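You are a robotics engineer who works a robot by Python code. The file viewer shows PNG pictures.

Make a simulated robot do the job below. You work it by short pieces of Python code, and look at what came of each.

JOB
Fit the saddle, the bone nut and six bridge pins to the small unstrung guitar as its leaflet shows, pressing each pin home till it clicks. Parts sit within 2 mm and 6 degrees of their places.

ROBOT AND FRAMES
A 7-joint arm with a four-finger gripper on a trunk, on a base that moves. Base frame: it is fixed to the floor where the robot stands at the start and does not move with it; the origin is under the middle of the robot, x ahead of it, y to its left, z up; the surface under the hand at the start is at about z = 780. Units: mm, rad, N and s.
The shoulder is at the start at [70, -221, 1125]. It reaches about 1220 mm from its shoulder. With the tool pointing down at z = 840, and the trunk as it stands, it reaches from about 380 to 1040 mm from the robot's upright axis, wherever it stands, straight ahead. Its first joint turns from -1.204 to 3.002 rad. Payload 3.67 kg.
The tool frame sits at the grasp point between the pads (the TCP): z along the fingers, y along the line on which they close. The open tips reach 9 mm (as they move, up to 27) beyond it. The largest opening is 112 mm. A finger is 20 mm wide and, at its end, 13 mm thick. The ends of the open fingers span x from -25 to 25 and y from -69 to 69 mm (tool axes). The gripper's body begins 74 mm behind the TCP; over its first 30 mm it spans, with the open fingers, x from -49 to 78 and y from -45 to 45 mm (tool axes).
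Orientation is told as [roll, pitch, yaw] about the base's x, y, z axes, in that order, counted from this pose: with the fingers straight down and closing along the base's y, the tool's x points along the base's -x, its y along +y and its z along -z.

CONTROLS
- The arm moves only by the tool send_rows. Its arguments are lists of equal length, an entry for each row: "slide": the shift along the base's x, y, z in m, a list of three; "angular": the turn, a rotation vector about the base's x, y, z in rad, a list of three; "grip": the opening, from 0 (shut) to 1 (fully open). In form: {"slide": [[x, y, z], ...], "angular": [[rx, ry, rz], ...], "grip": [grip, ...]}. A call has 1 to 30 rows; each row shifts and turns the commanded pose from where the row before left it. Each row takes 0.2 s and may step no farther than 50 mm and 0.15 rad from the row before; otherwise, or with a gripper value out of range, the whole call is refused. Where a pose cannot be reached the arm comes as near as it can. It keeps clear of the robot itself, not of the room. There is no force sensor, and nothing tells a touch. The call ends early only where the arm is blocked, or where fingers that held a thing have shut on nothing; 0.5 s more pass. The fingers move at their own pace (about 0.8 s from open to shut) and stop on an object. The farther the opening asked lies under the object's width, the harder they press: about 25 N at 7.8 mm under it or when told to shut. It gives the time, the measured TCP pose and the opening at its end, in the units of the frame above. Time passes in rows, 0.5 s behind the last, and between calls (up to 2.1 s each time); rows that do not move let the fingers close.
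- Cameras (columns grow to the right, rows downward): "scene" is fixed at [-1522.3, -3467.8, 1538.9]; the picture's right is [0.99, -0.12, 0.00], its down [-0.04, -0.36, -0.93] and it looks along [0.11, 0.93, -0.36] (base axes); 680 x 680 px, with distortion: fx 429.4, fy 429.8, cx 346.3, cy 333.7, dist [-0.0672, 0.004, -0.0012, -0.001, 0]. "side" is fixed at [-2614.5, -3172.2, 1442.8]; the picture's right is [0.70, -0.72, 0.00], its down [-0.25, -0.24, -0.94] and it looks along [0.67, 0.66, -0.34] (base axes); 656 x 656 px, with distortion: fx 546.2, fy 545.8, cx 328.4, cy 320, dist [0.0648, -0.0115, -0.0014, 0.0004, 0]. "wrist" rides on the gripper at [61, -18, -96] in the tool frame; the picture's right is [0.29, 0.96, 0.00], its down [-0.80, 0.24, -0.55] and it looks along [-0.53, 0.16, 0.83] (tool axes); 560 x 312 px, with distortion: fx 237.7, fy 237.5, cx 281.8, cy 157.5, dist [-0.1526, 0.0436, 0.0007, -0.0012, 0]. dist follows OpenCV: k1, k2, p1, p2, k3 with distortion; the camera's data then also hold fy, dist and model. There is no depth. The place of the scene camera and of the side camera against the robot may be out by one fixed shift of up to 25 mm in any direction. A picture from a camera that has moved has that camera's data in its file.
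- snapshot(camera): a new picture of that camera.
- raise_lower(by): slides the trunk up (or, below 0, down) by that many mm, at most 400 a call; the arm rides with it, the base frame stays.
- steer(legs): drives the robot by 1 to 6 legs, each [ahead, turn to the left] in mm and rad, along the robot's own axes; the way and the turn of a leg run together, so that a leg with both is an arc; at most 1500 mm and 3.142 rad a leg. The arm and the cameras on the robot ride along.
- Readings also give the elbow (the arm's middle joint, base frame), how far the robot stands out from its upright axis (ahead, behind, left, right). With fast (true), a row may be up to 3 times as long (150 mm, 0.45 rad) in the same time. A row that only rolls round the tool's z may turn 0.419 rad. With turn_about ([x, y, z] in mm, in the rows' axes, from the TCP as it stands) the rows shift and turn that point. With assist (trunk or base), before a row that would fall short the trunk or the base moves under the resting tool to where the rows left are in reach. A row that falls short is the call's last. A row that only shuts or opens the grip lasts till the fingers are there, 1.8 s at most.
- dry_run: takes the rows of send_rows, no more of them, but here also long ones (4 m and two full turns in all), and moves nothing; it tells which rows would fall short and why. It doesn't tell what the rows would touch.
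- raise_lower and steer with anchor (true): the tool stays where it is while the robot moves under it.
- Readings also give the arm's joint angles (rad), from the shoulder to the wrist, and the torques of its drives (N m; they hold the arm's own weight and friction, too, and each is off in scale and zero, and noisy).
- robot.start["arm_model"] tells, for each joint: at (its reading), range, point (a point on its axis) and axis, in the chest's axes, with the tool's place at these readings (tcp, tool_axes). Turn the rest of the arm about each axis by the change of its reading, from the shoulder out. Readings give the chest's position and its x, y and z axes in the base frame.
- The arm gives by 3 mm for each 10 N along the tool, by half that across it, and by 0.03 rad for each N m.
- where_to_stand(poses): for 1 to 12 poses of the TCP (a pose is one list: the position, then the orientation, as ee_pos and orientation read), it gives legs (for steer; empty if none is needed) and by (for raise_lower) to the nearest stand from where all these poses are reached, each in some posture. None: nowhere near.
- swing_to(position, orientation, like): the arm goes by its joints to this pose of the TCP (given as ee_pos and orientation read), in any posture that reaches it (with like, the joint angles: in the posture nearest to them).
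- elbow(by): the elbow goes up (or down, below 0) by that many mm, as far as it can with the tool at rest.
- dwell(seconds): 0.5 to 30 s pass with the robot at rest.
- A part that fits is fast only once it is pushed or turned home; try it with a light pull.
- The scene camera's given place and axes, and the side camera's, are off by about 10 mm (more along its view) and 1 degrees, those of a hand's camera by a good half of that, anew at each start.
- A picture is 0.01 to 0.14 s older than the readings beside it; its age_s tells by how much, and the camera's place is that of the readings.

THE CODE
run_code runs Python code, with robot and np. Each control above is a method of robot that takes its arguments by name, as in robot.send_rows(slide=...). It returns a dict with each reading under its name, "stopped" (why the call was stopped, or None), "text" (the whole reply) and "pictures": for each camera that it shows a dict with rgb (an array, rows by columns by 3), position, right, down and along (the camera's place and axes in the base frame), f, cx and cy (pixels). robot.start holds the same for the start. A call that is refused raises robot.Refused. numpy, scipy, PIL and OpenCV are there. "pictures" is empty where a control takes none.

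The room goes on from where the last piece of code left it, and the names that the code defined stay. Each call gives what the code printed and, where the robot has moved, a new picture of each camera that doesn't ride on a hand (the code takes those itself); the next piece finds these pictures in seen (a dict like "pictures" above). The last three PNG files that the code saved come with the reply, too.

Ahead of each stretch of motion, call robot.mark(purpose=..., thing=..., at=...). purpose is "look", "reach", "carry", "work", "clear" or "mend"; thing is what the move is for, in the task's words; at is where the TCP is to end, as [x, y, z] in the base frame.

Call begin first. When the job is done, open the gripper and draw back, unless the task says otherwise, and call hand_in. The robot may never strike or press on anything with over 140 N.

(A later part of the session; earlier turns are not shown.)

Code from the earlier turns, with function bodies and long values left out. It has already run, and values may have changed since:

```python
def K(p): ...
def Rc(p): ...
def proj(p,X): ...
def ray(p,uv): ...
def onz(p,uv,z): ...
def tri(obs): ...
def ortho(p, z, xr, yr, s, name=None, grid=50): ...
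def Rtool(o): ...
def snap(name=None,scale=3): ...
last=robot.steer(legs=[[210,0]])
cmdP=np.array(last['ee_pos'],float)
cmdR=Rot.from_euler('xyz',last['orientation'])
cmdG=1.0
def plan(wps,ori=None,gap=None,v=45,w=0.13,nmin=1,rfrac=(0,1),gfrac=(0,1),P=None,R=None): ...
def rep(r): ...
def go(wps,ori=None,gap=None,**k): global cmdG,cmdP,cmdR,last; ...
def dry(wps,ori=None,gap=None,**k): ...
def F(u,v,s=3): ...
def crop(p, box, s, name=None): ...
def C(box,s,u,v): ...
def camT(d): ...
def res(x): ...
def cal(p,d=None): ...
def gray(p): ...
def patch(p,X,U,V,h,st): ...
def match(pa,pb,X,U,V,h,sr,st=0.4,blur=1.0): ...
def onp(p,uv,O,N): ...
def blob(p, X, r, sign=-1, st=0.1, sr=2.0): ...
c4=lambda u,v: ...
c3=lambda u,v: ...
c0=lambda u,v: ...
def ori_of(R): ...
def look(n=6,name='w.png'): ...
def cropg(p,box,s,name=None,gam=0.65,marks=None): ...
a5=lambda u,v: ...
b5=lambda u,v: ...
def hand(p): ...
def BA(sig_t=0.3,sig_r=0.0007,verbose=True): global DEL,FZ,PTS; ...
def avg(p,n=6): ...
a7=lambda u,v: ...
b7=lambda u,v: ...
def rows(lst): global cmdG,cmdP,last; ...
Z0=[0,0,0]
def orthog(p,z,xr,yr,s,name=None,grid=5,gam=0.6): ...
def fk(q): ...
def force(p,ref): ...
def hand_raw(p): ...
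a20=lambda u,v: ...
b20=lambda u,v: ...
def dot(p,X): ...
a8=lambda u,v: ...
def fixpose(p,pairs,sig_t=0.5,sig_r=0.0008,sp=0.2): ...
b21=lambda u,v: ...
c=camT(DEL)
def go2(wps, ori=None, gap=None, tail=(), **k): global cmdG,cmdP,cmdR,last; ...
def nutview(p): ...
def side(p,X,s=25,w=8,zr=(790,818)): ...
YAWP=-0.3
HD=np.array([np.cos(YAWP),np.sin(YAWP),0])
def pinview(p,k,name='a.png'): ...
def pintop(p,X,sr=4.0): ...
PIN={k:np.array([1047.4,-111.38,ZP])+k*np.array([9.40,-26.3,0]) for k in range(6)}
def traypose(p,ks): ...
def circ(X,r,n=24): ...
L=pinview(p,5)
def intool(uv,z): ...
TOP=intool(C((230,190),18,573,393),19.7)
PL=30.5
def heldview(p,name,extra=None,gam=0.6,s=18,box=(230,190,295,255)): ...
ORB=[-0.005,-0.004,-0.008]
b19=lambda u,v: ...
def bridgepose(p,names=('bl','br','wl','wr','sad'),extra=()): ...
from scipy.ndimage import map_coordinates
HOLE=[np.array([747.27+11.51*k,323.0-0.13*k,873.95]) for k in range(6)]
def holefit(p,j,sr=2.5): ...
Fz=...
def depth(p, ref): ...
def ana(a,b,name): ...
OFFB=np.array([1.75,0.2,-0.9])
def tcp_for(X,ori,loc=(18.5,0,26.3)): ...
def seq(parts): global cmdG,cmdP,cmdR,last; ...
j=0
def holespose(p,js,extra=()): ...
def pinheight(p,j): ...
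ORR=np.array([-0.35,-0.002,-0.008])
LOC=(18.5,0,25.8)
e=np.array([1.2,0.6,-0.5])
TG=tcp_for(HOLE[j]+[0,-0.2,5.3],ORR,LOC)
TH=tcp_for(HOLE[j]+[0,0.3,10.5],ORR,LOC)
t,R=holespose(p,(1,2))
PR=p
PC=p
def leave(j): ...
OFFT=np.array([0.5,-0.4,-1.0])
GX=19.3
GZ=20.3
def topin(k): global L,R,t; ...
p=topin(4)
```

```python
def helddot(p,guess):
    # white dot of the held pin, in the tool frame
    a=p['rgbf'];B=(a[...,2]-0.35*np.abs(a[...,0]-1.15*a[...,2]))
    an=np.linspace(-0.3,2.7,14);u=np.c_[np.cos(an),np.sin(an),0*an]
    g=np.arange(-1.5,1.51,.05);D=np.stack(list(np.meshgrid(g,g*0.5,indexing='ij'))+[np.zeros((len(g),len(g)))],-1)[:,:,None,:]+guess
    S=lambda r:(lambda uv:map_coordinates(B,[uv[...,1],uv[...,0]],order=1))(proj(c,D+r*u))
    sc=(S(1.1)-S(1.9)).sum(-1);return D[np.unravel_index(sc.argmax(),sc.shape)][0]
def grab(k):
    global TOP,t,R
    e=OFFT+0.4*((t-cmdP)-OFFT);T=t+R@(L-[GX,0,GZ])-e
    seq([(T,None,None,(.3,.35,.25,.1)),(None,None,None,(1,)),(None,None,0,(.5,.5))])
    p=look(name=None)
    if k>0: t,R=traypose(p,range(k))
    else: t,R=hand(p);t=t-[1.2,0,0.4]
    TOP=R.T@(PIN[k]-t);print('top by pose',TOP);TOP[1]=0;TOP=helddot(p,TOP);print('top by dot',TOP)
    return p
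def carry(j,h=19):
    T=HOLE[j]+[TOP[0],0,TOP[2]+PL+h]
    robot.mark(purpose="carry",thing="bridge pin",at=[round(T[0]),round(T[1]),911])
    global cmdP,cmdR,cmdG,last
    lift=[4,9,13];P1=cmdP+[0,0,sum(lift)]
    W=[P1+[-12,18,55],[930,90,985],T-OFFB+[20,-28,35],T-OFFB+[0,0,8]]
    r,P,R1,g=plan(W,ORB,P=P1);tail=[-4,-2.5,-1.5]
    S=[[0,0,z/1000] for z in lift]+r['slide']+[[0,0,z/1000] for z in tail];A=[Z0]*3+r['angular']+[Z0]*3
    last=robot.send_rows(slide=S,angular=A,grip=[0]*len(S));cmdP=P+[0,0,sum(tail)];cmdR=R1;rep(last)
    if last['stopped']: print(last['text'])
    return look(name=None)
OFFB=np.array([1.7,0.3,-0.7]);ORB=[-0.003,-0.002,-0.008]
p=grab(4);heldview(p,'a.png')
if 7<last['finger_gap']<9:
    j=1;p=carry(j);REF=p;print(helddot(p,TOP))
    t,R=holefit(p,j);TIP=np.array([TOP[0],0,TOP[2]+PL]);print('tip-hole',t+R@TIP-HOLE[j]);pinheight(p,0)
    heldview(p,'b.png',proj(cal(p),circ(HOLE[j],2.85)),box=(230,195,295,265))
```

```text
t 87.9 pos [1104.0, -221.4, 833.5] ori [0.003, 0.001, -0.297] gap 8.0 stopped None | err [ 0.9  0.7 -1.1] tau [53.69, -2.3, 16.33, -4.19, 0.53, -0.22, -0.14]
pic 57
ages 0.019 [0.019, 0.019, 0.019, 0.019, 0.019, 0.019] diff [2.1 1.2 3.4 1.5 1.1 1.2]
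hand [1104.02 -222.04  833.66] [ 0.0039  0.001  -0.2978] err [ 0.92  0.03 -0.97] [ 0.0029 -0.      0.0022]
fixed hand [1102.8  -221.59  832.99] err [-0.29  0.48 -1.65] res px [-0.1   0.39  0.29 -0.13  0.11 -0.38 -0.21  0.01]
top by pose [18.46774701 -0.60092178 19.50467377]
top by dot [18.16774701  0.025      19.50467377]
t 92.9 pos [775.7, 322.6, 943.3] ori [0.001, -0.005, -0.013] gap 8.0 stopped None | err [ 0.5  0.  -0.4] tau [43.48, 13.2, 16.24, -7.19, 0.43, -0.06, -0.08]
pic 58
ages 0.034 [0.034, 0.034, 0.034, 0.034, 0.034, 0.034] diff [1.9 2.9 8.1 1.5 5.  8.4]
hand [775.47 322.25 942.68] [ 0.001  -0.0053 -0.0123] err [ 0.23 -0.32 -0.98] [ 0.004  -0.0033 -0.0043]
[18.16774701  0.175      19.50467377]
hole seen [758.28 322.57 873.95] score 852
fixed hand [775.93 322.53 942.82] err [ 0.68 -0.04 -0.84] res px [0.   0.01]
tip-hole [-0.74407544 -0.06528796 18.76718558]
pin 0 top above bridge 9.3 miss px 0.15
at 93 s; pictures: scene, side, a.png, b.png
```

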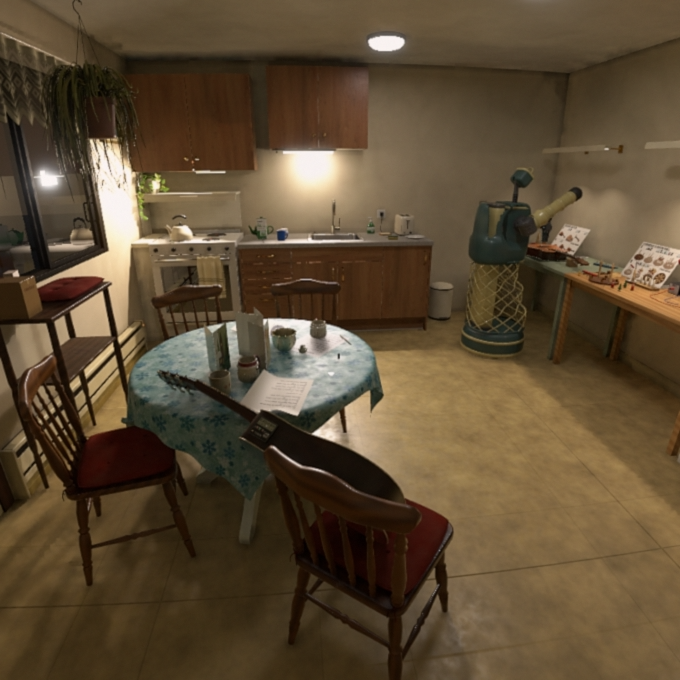

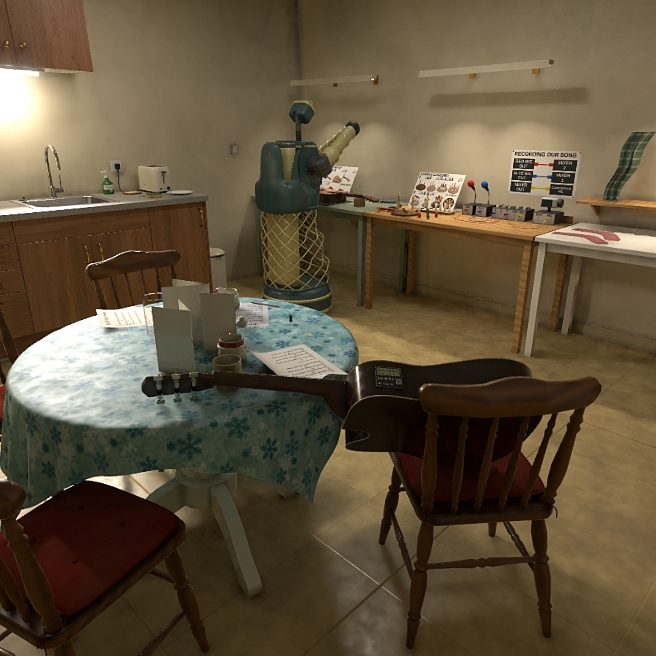

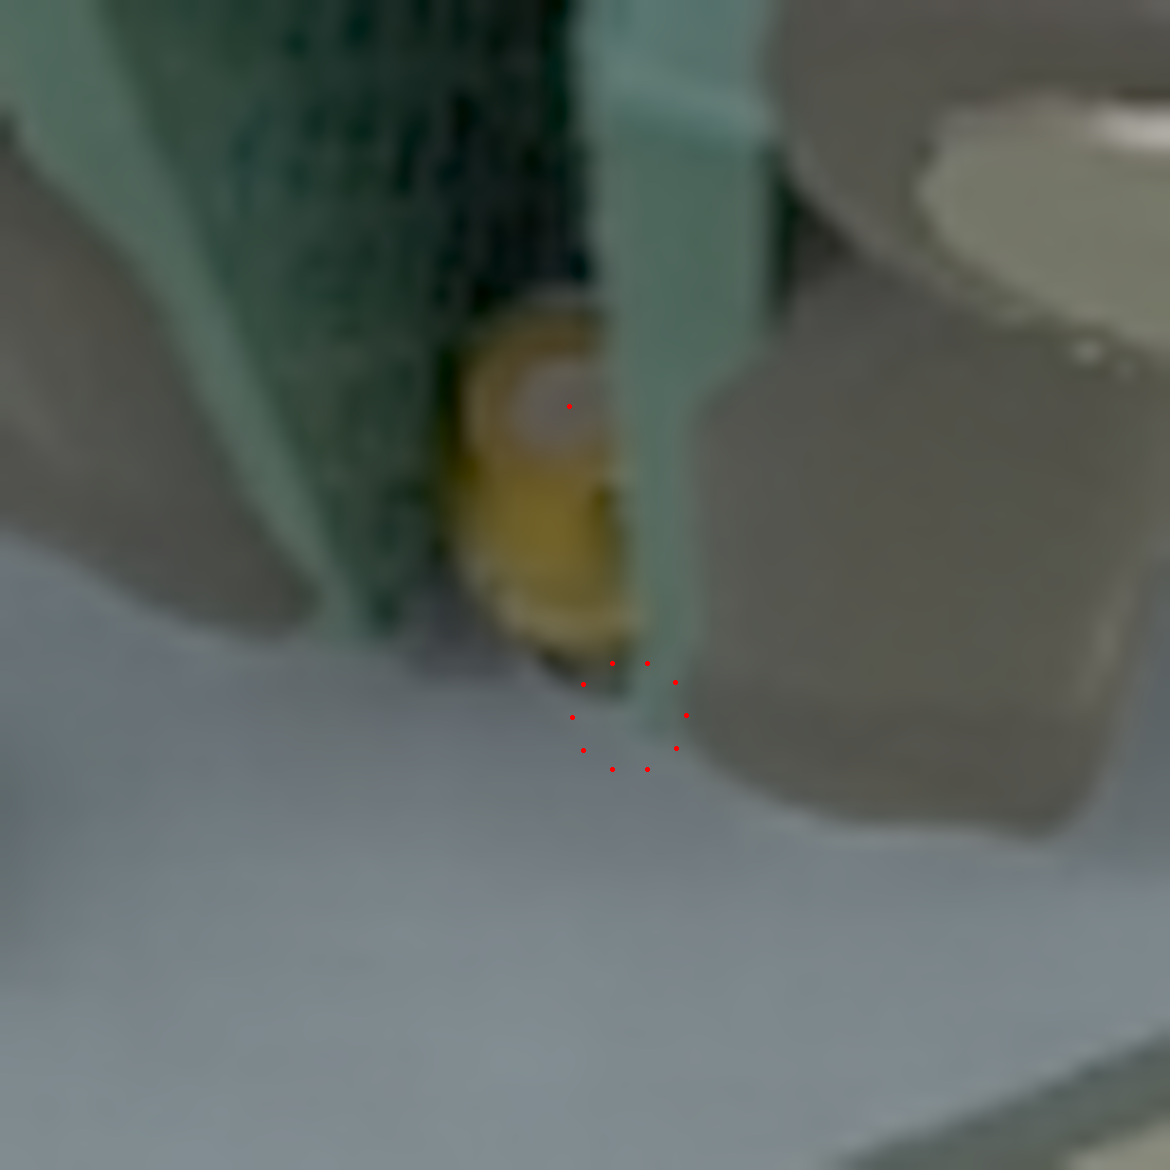

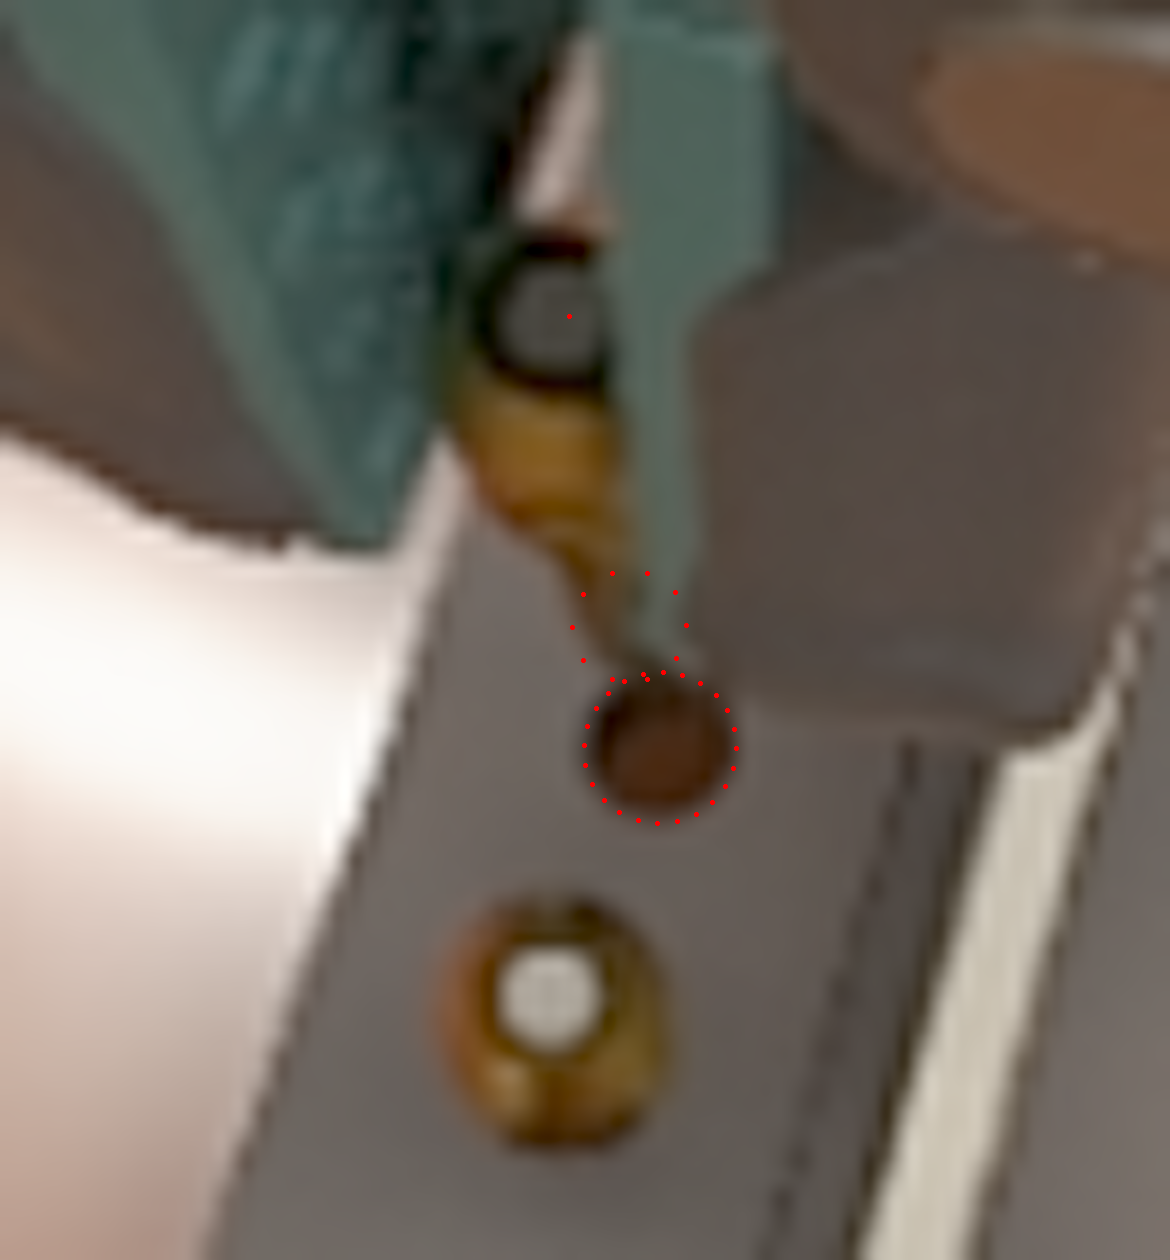

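```python
DOT={0:onz(cal(p),pintop(p,HOLE[0]+[0,0,9.3]),883.25)};print(DOT)
def dotspose(p,extra=()):
    p.pop('hfix',None);pr=list(extra)
    for k,X in DOT.items():
        if proj(cal(p),X)[1]>10: pr.append((X,pintop(p,X,sr=3)))
    return fixpose(p,pr,sig_t=0.7,sig_r=0.001,sp=0.15)
def aim(j,h,fr,a=0.4):
    e=OFFB+a*((t-cmdP)-OFFB)
    seq([(HOLE[j]+[0,0,h]-R@TIP-e,None,None,fr)])
def check(j,name='b.png'):
    global p,t,R,Fz
    p=look(name=None);Fz=force(p,REF);t,R=dotspose(p);print('F',np.round(Fz,1),'tip-hole',np.round(t+R@TIP-HOLE[j],2))
    if name: cropg(p,(230,195,295,265),18,name,gam=0.6,marks=np.vstack([proj(cal(p),circ(HOLE[j],2.85)),proj(c,circ(TIP,1.9,10)),proj(c,[TOP])]))
TIP=np.array([17.95,-0.6,TOP[2]+PL])
OFFB=np.array([1.5,0.25,-0.7])
aim(j,2.0,(.25,.35,.27,.13));check(j)
```

```text
{0: array([747.305, 322.935, 883.25 ])}
t 94.2 pos [776.3, 323.2, 924.2] ori [0.001, -0.005, -0.013] gap 8.0 stopped None | err [ 1.   0.1 -2.6] tau [42.65, 13.08, 16.23, -6.43, 0.55, -0.15, -0.06]
pic 59
ages 0.022 [0.022, 0.022, 0.022, 0.022, 0.022, 0.022] diff [8.3 3.2 4.1 4.4 4.4 5.2]
hand [775.29 323.2  924.53] [ 0.001  -0.0046 -0.0115] err [-0.01  0.14 -2.27] [ 0.004  -0.0026 -0.0035]
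fixed hand [776.08 324.4  924.84] err [ 0.79  1.34 -1.96] res px [0.02 0.03]
F [0.8 0.5 0.8] tip-hole [-0.43  1.2   0.81]
at 94 s; pictures: scene, side, b.png
```

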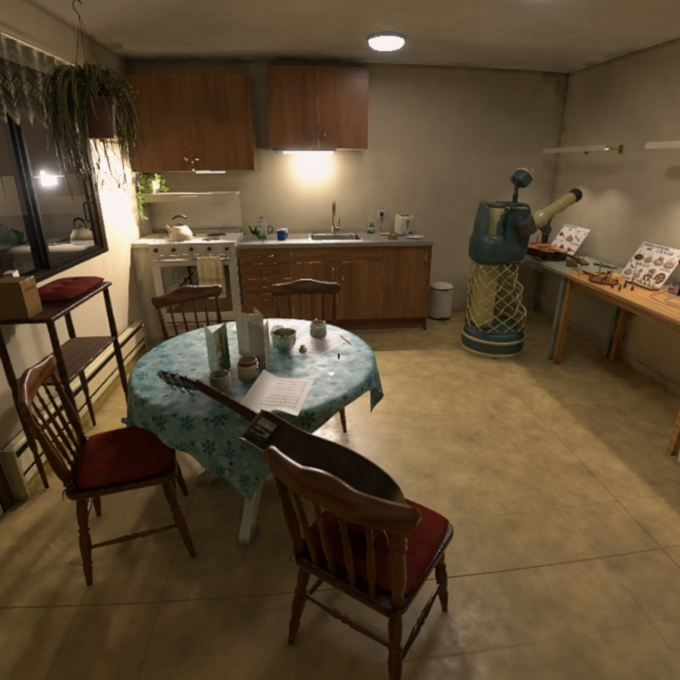

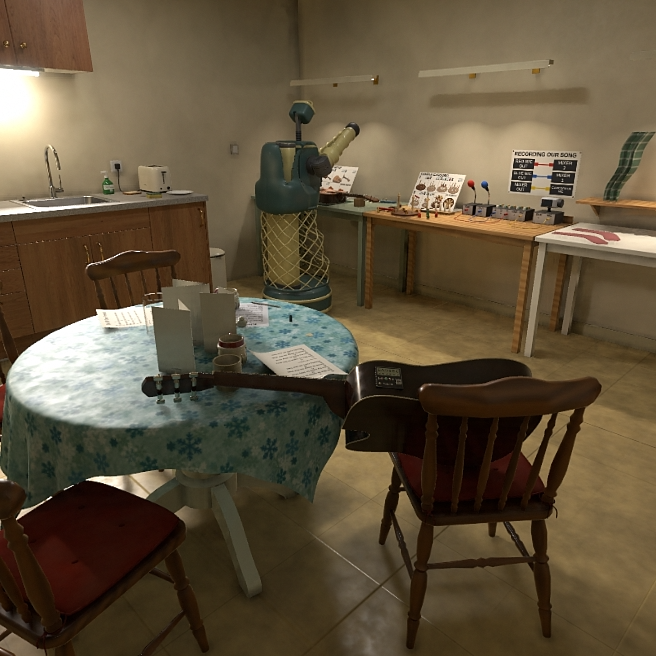

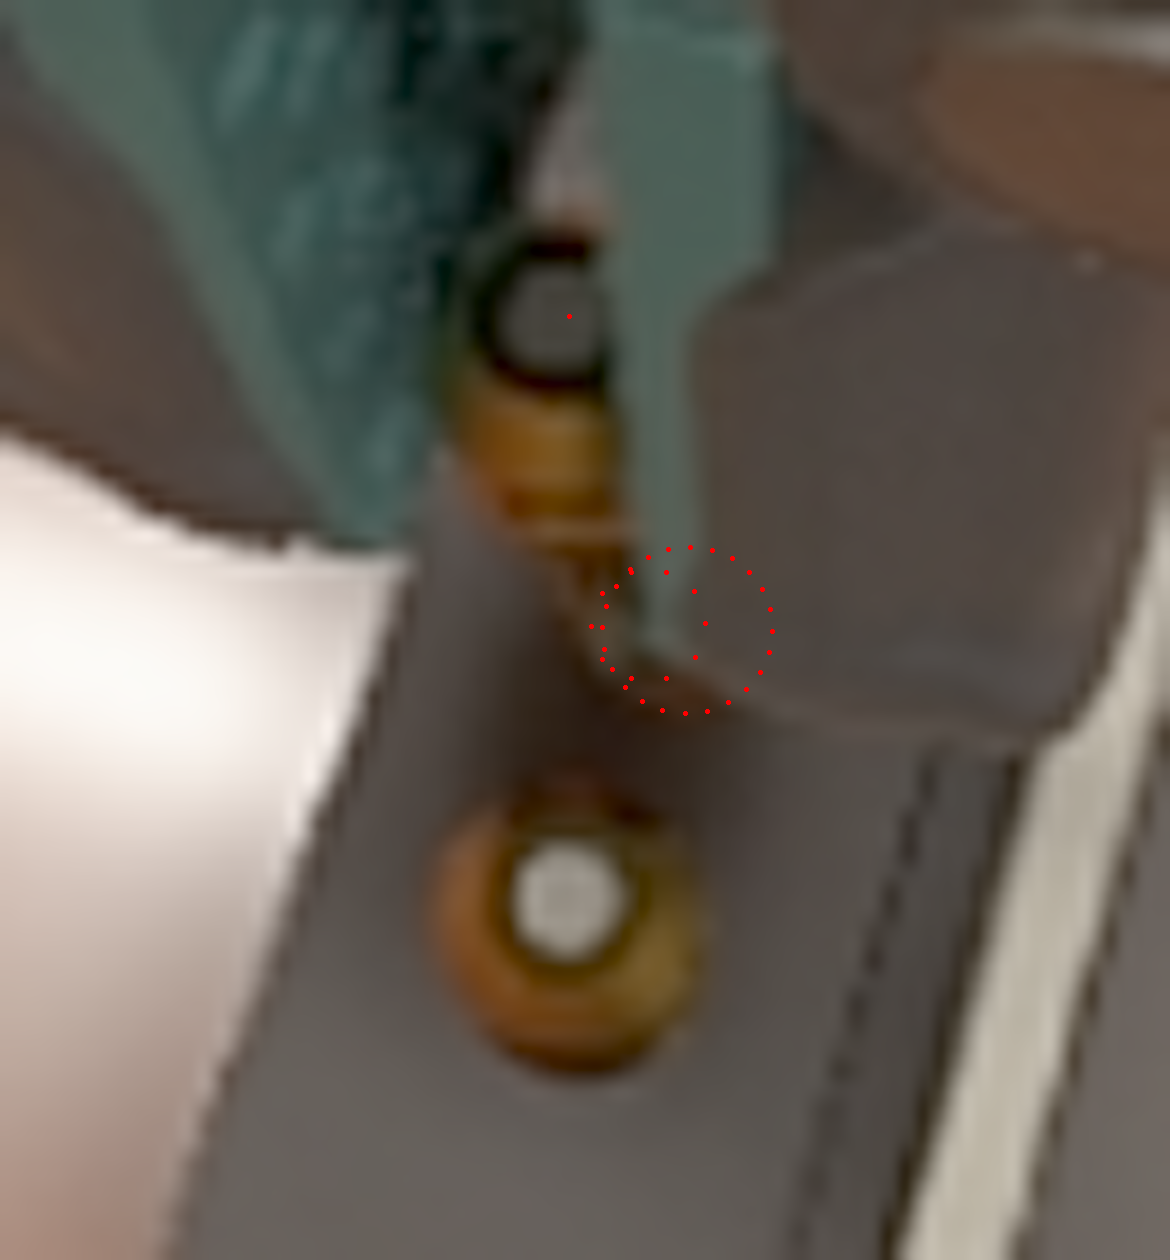

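```python
def enter(j,a=0.45,d=3.5):
    e=OFFB+a*((t-cmdP)-OFFB);T=HOLE[j]+[0,0,-d]-R@TIP-e
    seq([([T[0],T[1],cmdP[2]-0.3],None,None,(1,)),(T,None,None,(.2,.4,.4))])
def sink(j):
    # down to just above the saddle, let go, lift the tips above the head
    T=np.array([HOLE[j][0]+TOP[0],HOLE[j][1]-0.15,911.3])-OFFB
    seq([(T,None,None,(.3,.35,.25,.1)),(None,None,15,(.5,.5)),(np.array([HOLE[j][0]+18.7,HOLE[j][1]+0.1,920.0])-OFFB,None,None,(.45,.55))])
enter(j);check(j,'a.png')
if Fz[2]<3.5 and (t+R@TIP-HOLE[j])[2]<-2.3:
    sink(j);check(j,None);pinheight(p,j)
    cropg(p,(215,175,305,265),14,'b.png',gam=0.6,marks=proj(cal(p),[HOLE[j]+[0,0,z] for z in(0,9.5,15)]))
```

```text
t 95.2 pos [775.5, 322.0, 921.6] ori [0.001, -0.005, -0.013] gap 8.0 stopped None | err [ 0.2 -0.5 -0.2] tau [42.51, 13.0, 14.88, -6.68, 0.48, -0.06, -0.13]
pic 60
ages 0.042 [0.042, 0.042, 0.042, 0.042, 0.042, 0.042] diff [3.6 4.5 2.  3.3 5.3 1.1]
hand [775.37 322.5  921.01] [ 0.0009 -0.0059 -0.0121] err [ 0.04  0.03 -0.8 ] [ 0.0039 -0.0039 -0.0041]
fixed hand [775.59 323.52 921.2 ] err [ 0.27  1.05 -0.61] res px [0.02 0.01]
F [-0.2  0.4  2.3] tip-hole [-0.85  0.31 -2.86]
t 97.5 pos [776.6, 322.8, 919.7] ori [0.001, -0.003, -0.013] gap 14.4 stopped None | err [ 0.6  0.1 -1. ] tau [42.34, 12.89, 14.62, -7.1, 0.69, -0.08, -0.12]
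pic 61
ages 0.049 [0.049, 0.049, 0.049, 0.049, 0.049, 0.049] diff [4.3 2.6 4.2 1.1 1.8 1.4]
hand [776.72 323.09 920.21] [ 0.0009 -0.004  -0.0114] err [ 0.74  0.37 -0.49] [ 0.0039 -0.002  -0.0034]
fixed hand [776.51 322.97 920.14] err [ 0.53  0.25 -0.56] res px [-0.   -0.01]
F [-0.4  0.3  2.4] tip-hole [-0.03 -0.25 -3.88]
pin 1 top above bridge 17.1 miss px 2.08
at 98 s; pictures: scene, side, a.png, b.png
```

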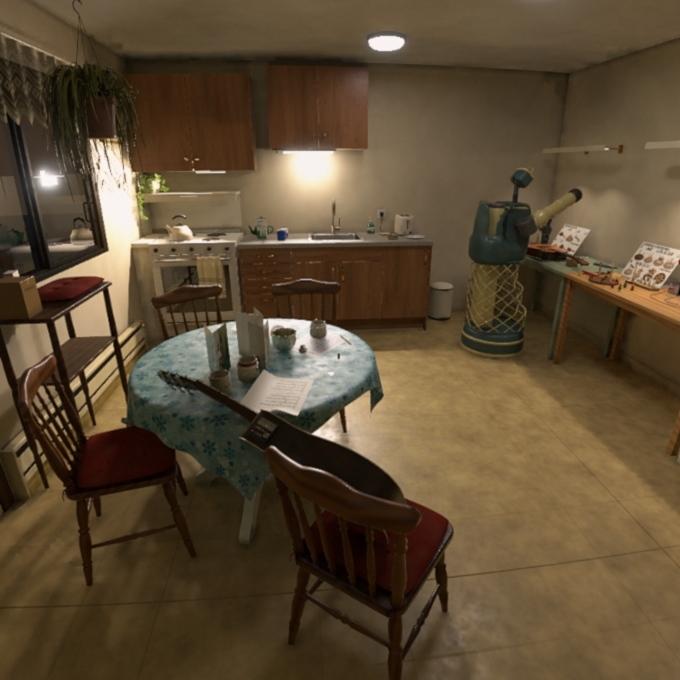

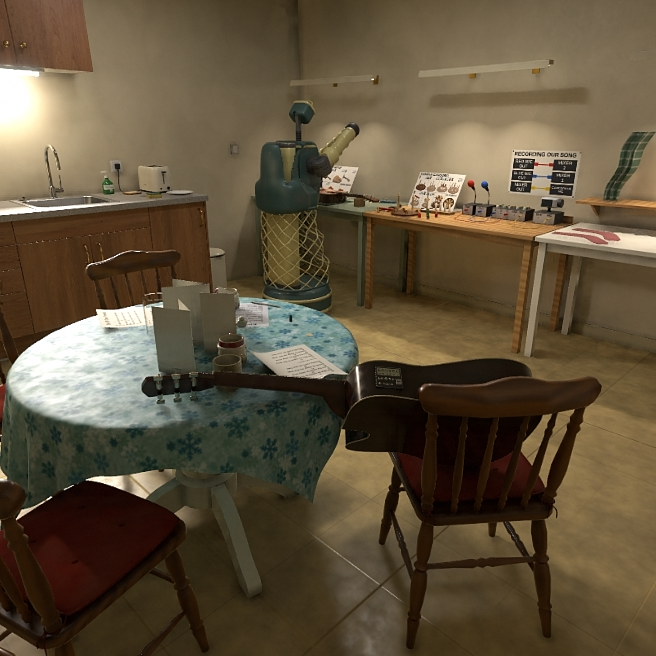

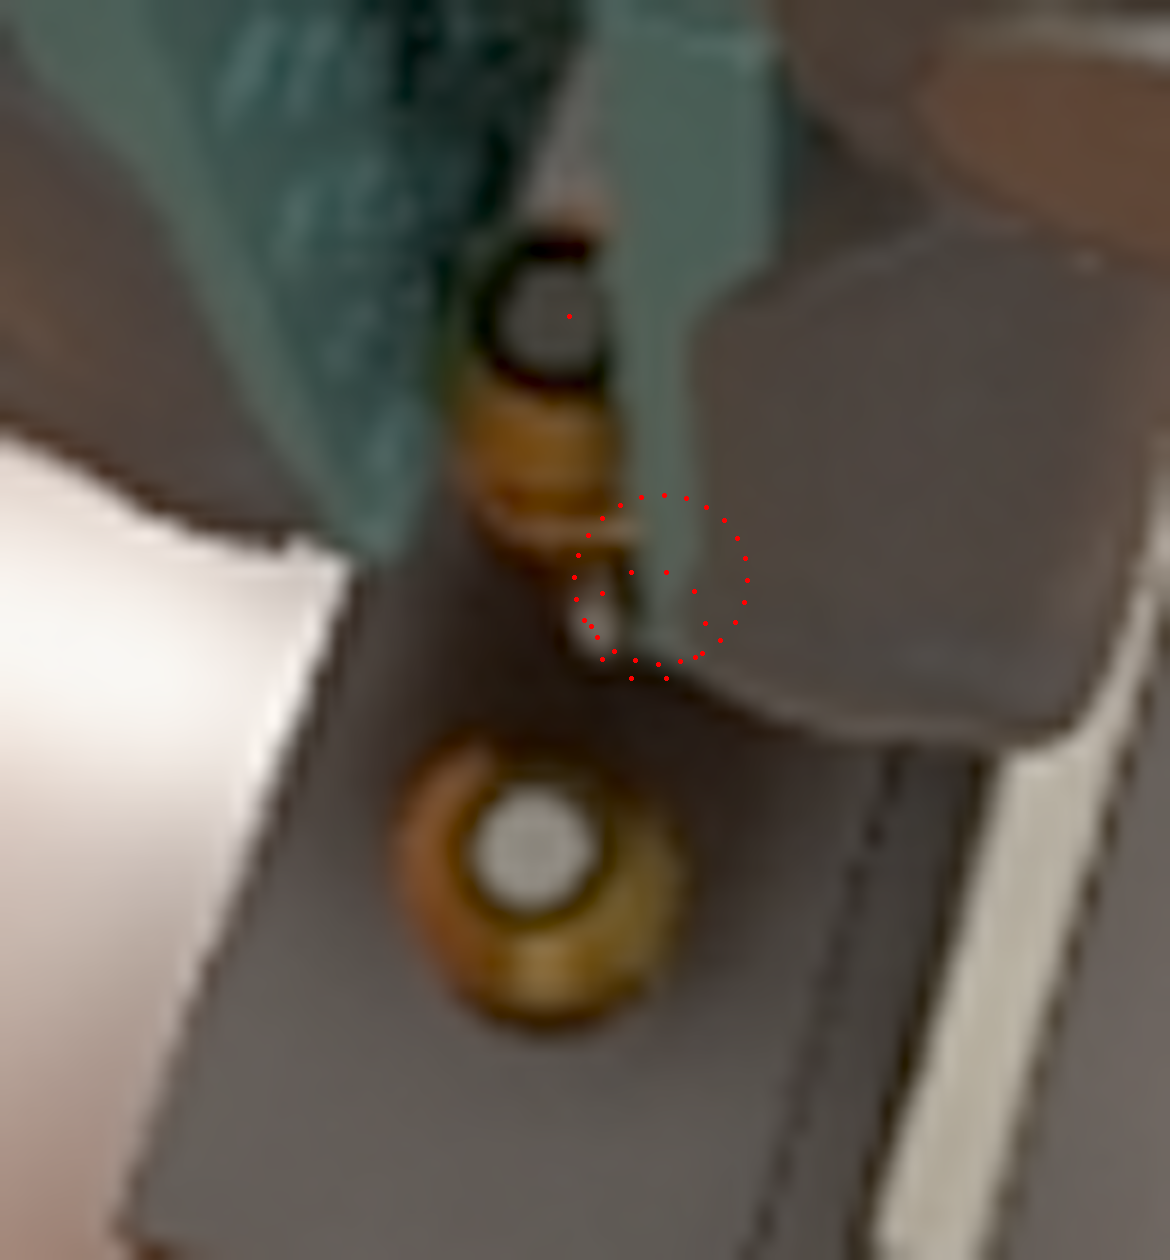

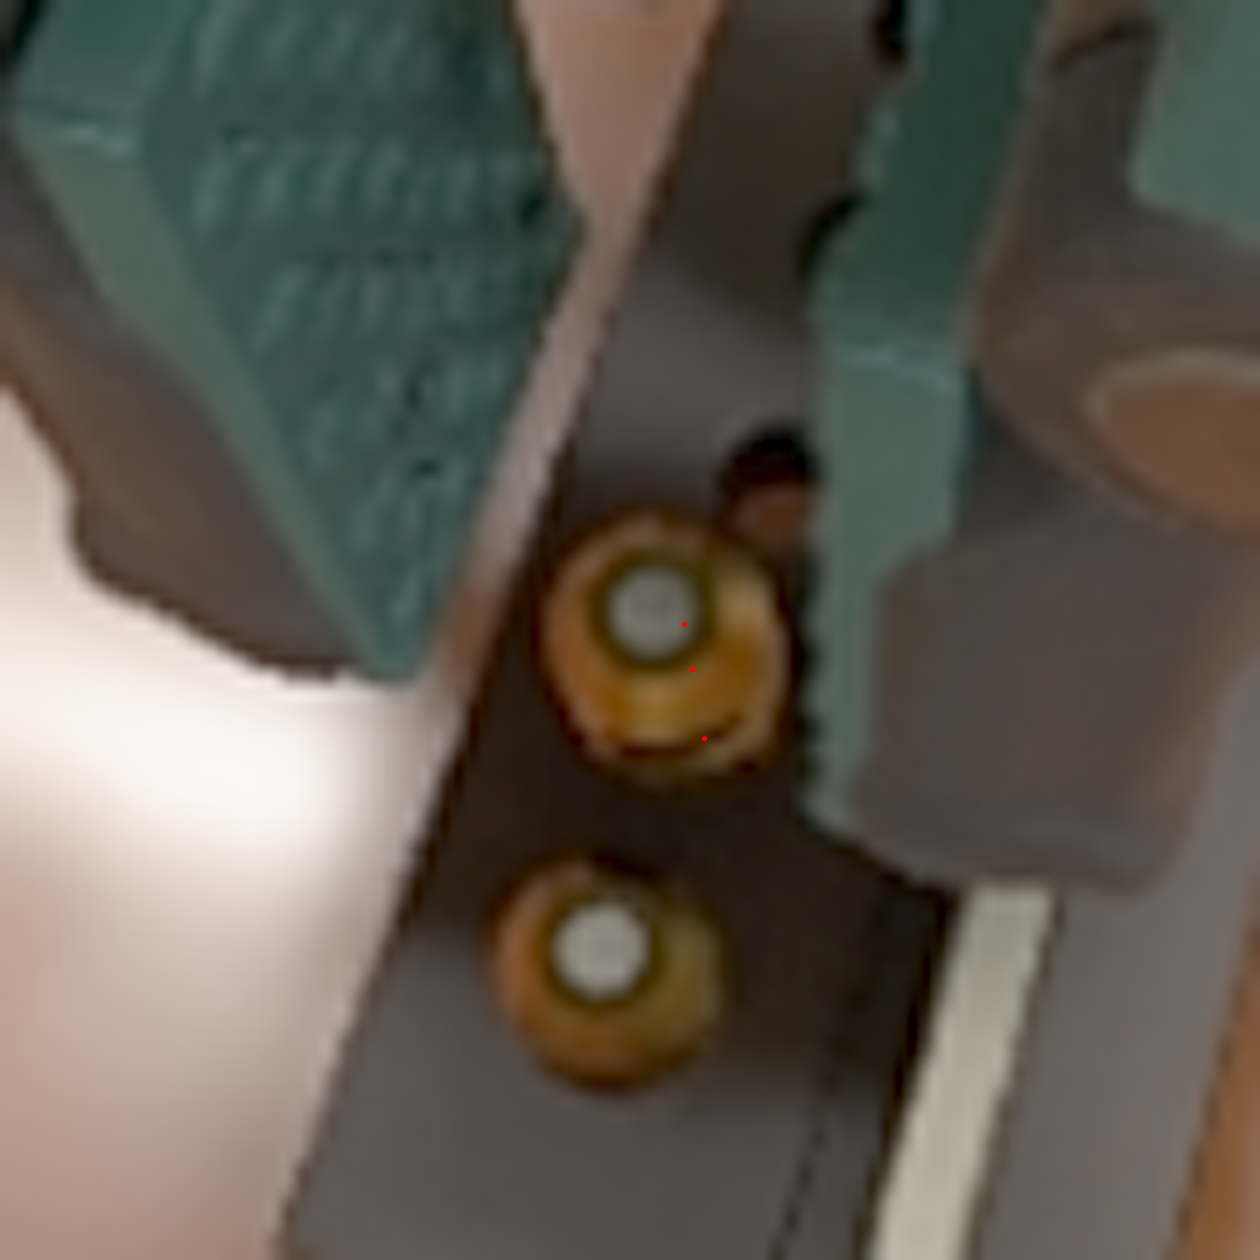

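```python
OFFB=np.array([0.9,0.5,-0.8])
def press(j):
    global p,t,R,Fz,REF
    REF=p
    T=np.array([HOLE[j][0]+19.2,HOLE[j][1]+0.15,0])-OFFB
    robot.mark(purpose="work",thing="bridge pin",at=[round(T[0]+1),round(T[1]),910])
    seq([([T[0],T[1],cmdP[2]],None,0,(1,)),(None,None,0,(1,)),([T[0],T[1],901.7],None,0,(.2,.22,.2,.16,.13,.09))])
    p=look(name=None);Fz=force(p,REF);t,R=dotspose(p);print('F',np.round(Fz,1),'fk z',fk(p['q'])[0][2]+1126.2)
def lean(j):
    global p,t,R,PR
    TH=tcp_for(HOLE[j]+[0,0.4,12.0],ORR,LOC)-OFFR
    robot.mark(purpose="work",thing="bridge pin",at=(TH-[0,0,7]).round().tolist())
    seq([([cmdP[0],cmdP[1],913.5],None,None,(.45,.55)),(TH,ORR,14,(.3,.4,.3))])
    p=look(name=None);PR=p;t,R=dotspose(p,[(HOLE[k],blob(p,HOLE[k],2.85,sr=2.5)) for k in range(j+1,min(6,j+3))]);uv=pinheight(p,j)
    cropg(p,(215,175,305,265),14,'a.png',gam=0.6,marks=proj(cal(p),[HOLE[j]+[0,0,z] for z in(0,9.3,15)]))
LOC=(19.3,0,25.8);OFFR=np.array([1.3,0.9,-0.7])
press(j)
if t[2]<911 and Fz[2]>14: lean(j)
```

```text
t 99.3 pos [778.7, 322.5, 909.9] ori [0.001, 0.004, -0.007] gap 0.1 stopped None | err [ 1.6 -0.   8.2] tau [35.58, 7.83, 11.08, -2.93, 0.13, 1.01, 0.0]
pic 62
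ages 0.021 [0.021, 0.021, 0.021, 0.021, 0.021, 0.021] diff [3.8 1.7 3.5 4.  7.9 1.3]
hand [778.24 322.64 909.44] [ 0.0008  0.003  -0.0082] err [1.16 0.12 7.74] [ 0.0038  0.005  -0.0002]
fixed hand [778.47 323.18 909.57] err [1.39 0.66 7.87] res px [0.01 0.01]
F [ 0.6 -3.9 14.8] fk z 909.3836904307623
t 101.5 pos [778.8, 331.6, 909.3] ori [-0.351, 0.0, -0.009] gap 13.7 stopped None | err [ 2.   0.5 -1.6] tau [41.57, 16.57, 13.74, -7.29, 0.47, -0.68, -0.08]
pic 63
ages 0.028 [0.028, 0.028, 0.028, 0.028, 0.028, 0.028] diff [5.9 3.9 3.5 6.6 6.  4.5]
hand [778.82 331.8  909.04] [-0.3494  0.0007 -0.0086] err [ 2.02  0.74 -1.88] [ 0.0006  0.0027 -0.0006]
fixed hand [779.96 332.82 904.93] err [ 3.16  1.76 -6.  ] res px [-0.3  -0.52 -0.49 -0.28  0.7   0.68]
pin 1 top above bridge 8.5 miss px 1.58
at 102 s; pictures: scene, side, a.png
```

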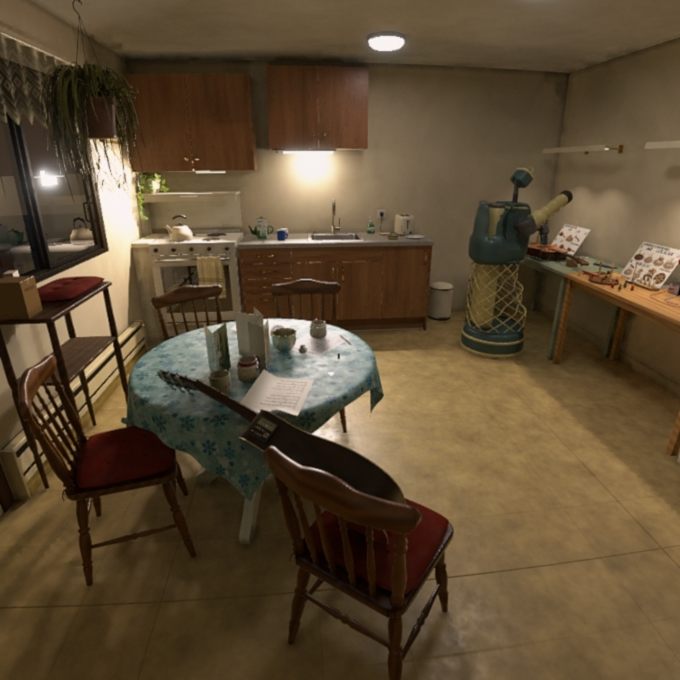

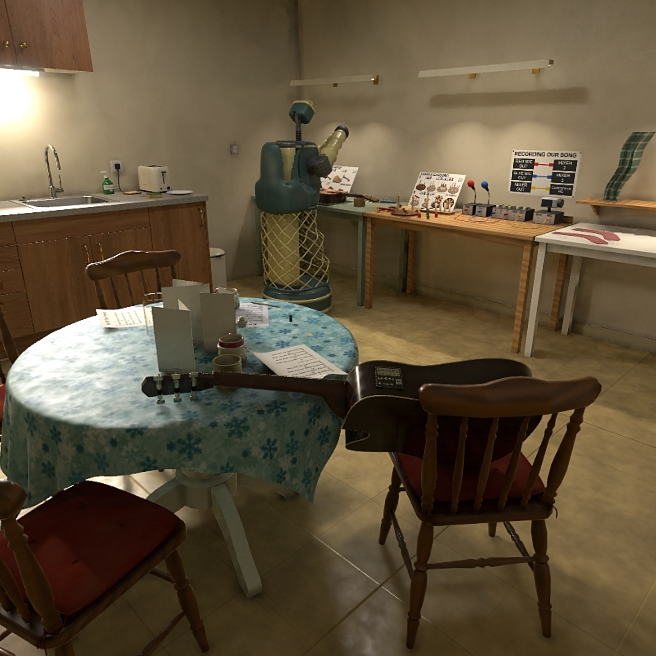

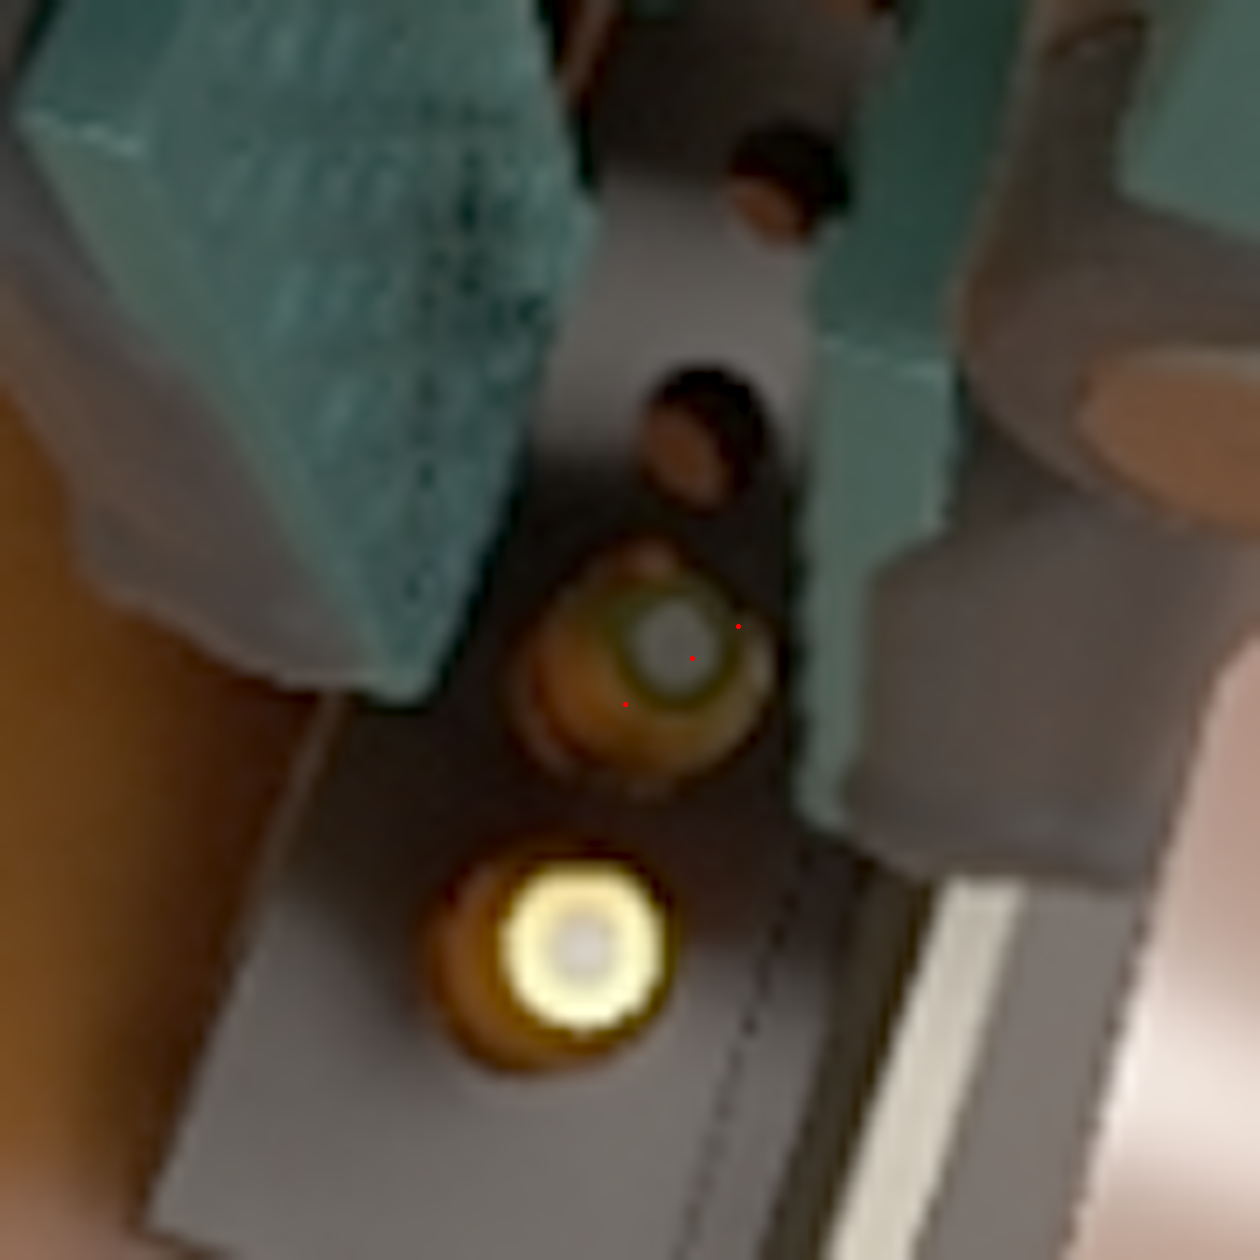

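```python
TG=tcp_for(HOLE[j]+[0,-0.3,4.9],ORR,LOC);print(TG,TG-OFFR-cmdP)
robot.mark(purpose="work",thing="bridge pin",at=TG.round().tolist())
seq([(TG-OFFR,None,None,(.5,.3,.2))])
p=look(name=None);print('F',np.round(force(p,PR),1));t,R=holespose(p,(2,3));print('tip-hole',t+R@np.array(LOC)-HOLE[j])
cropg(p,(215,175,305,265),14,'a.png',gam=0.6,marks=proj(cal(p),[HOLE[j]+[0,0,z] for z in(0,9.3,15)]))
```

```text
[778.10164711 331.26247006 903.12436749] [ 0.  -0.7 -7.1]
t 102.3 pos [777.1, 331.3, 904.1] ori [-0.351, 0.0, -0.009] gap 13.5 stopped None | err [0.3 0.9 0.3] tau [40.45, 13.59, 11.84, -6.24, 0.18, -0.27, -0.04]
pic 64
ages 0.038 [0.038, 0.038, 0.038, 0.038, 0.038, 0.038] diff [1.1 2.  1.4 1.2 2.  2.3]
hand [777.05 331.09 903.64] [-0.3498 -0.0001 -0.0082] err [ 0.25  0.73 -0.18] [ 0.0002  0.0019 -0.0002]
F [-0.1 -0.7  4.8]
fixed hand [777.58 331.98 903.66] err [ 0.78  1.62 -0.16] res px [ 0.25  0.12 -0.23 -0.09]
tip-hole [-0.5715612   0.43236367  5.4733294 ]
at 102 s; pictures: scene, side, a.png
```

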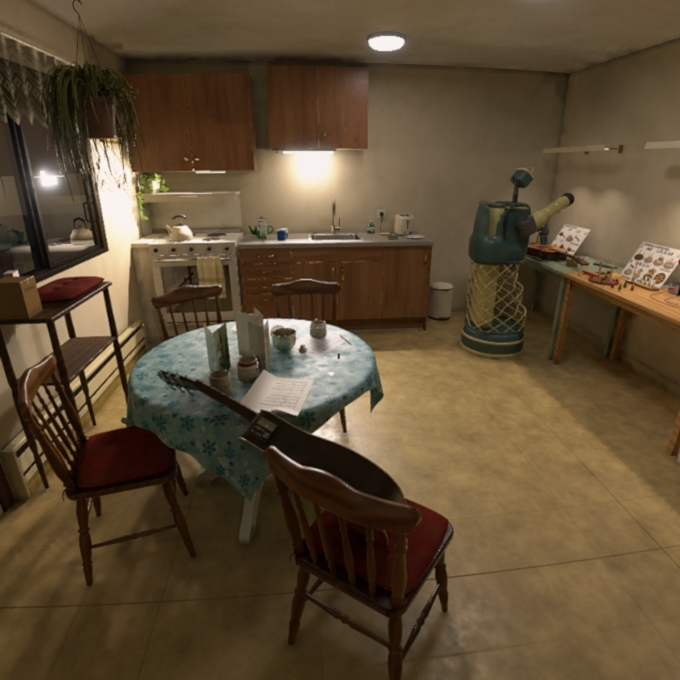

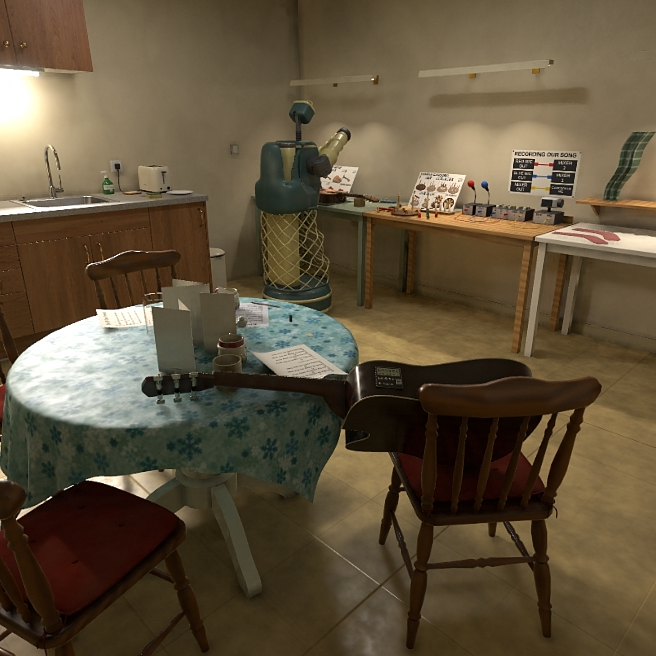

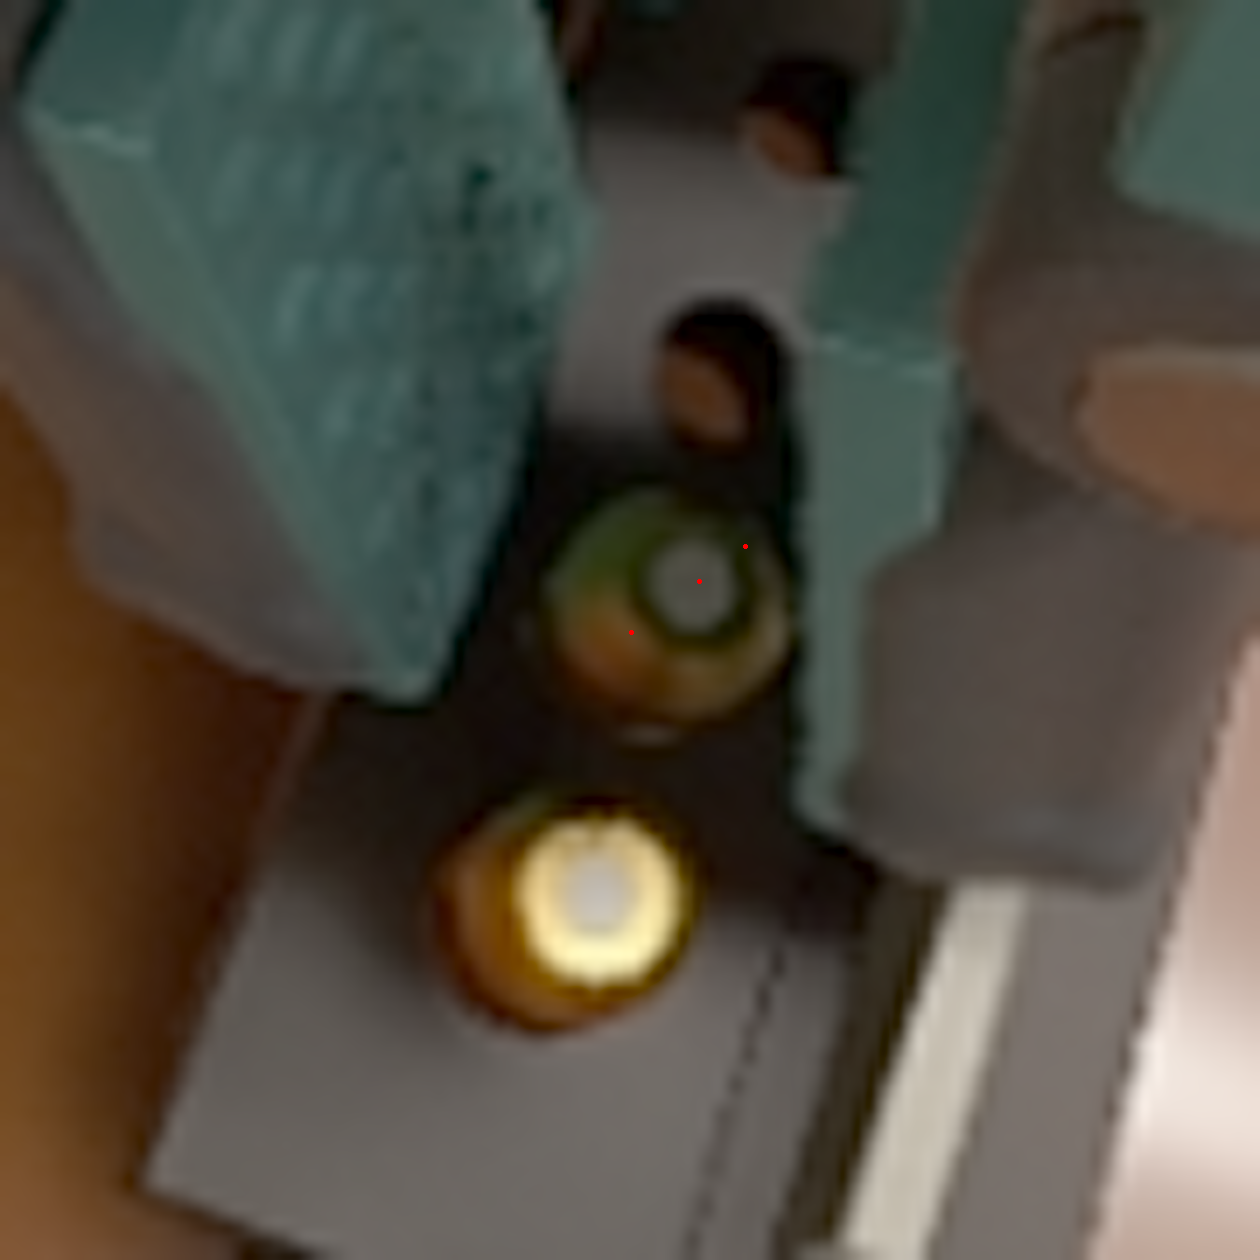

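```python
rows([(Z0,3),(Z0,3)])
p=look(name=None);print('F',np.round(force(p,PR),1));PG=p
cropg(p,(215,175,305,265),10,'a.png',gam=0.6)
if last['gap' if 'gap' in last else [k for k in last if 'open' in k or 'gap' in k][0]]>6:
    rows([([0,0,1.3],None)]*2)
    p=look(name=None);print('F',np.round(force(p,PR),1))
    cropg(p,(215,175,305,265),10,'b.png',gam=0.6)
```

```text
t 103.2 pos [777.2, 331.3, 904.1] ori [-0.35, 0.0, -0.007] gap 8.3 stopped None | err [0.4 0.9 0.3] tau [39.48, 13.22, 12.84, -5.25, 0.49, 0.15, -0.1]
pic 65
ages 0.04 [0.04, 0.04, 0.04, 0.04, 0.04, 0.04] diff [1.3 5.2 3.7 5.  6.9 1.3]
hand [777.14 331.11 903.67] [-0.3509  0.0007 -0.006 ] err [ 0.34  0.74 -0.15] [-0.0009  0.0027  0.002 ]
F [ 1.3 -1.7  5.7]
t 103.7 pos [777.2, 331.3, 904.1] ori [-0.35, 0.0, -0.007] gap 8.3 stopped None | err [ 0.4  0.9 -2.3] tau [42.66, 15.19, 13.48, -6.54, 0.66, -0.34, -0.09]
pic 66
ages 0.035 [0.035, 0.035, 0.035, 0.035, 0.035, 0.035] diff [1.9 1.1 1.1 1.2 2.7 2.8]
hand [777.15 331.1  903.67] [-0.3506  0.0007 -0.0059] err [ 0.35  0.73 -2.76] [-0.0006  0.0027  0.0021]
F [ 1.  -0.8  0.2]
at 104 s; pictures: scene, side, a.png, b.png
```

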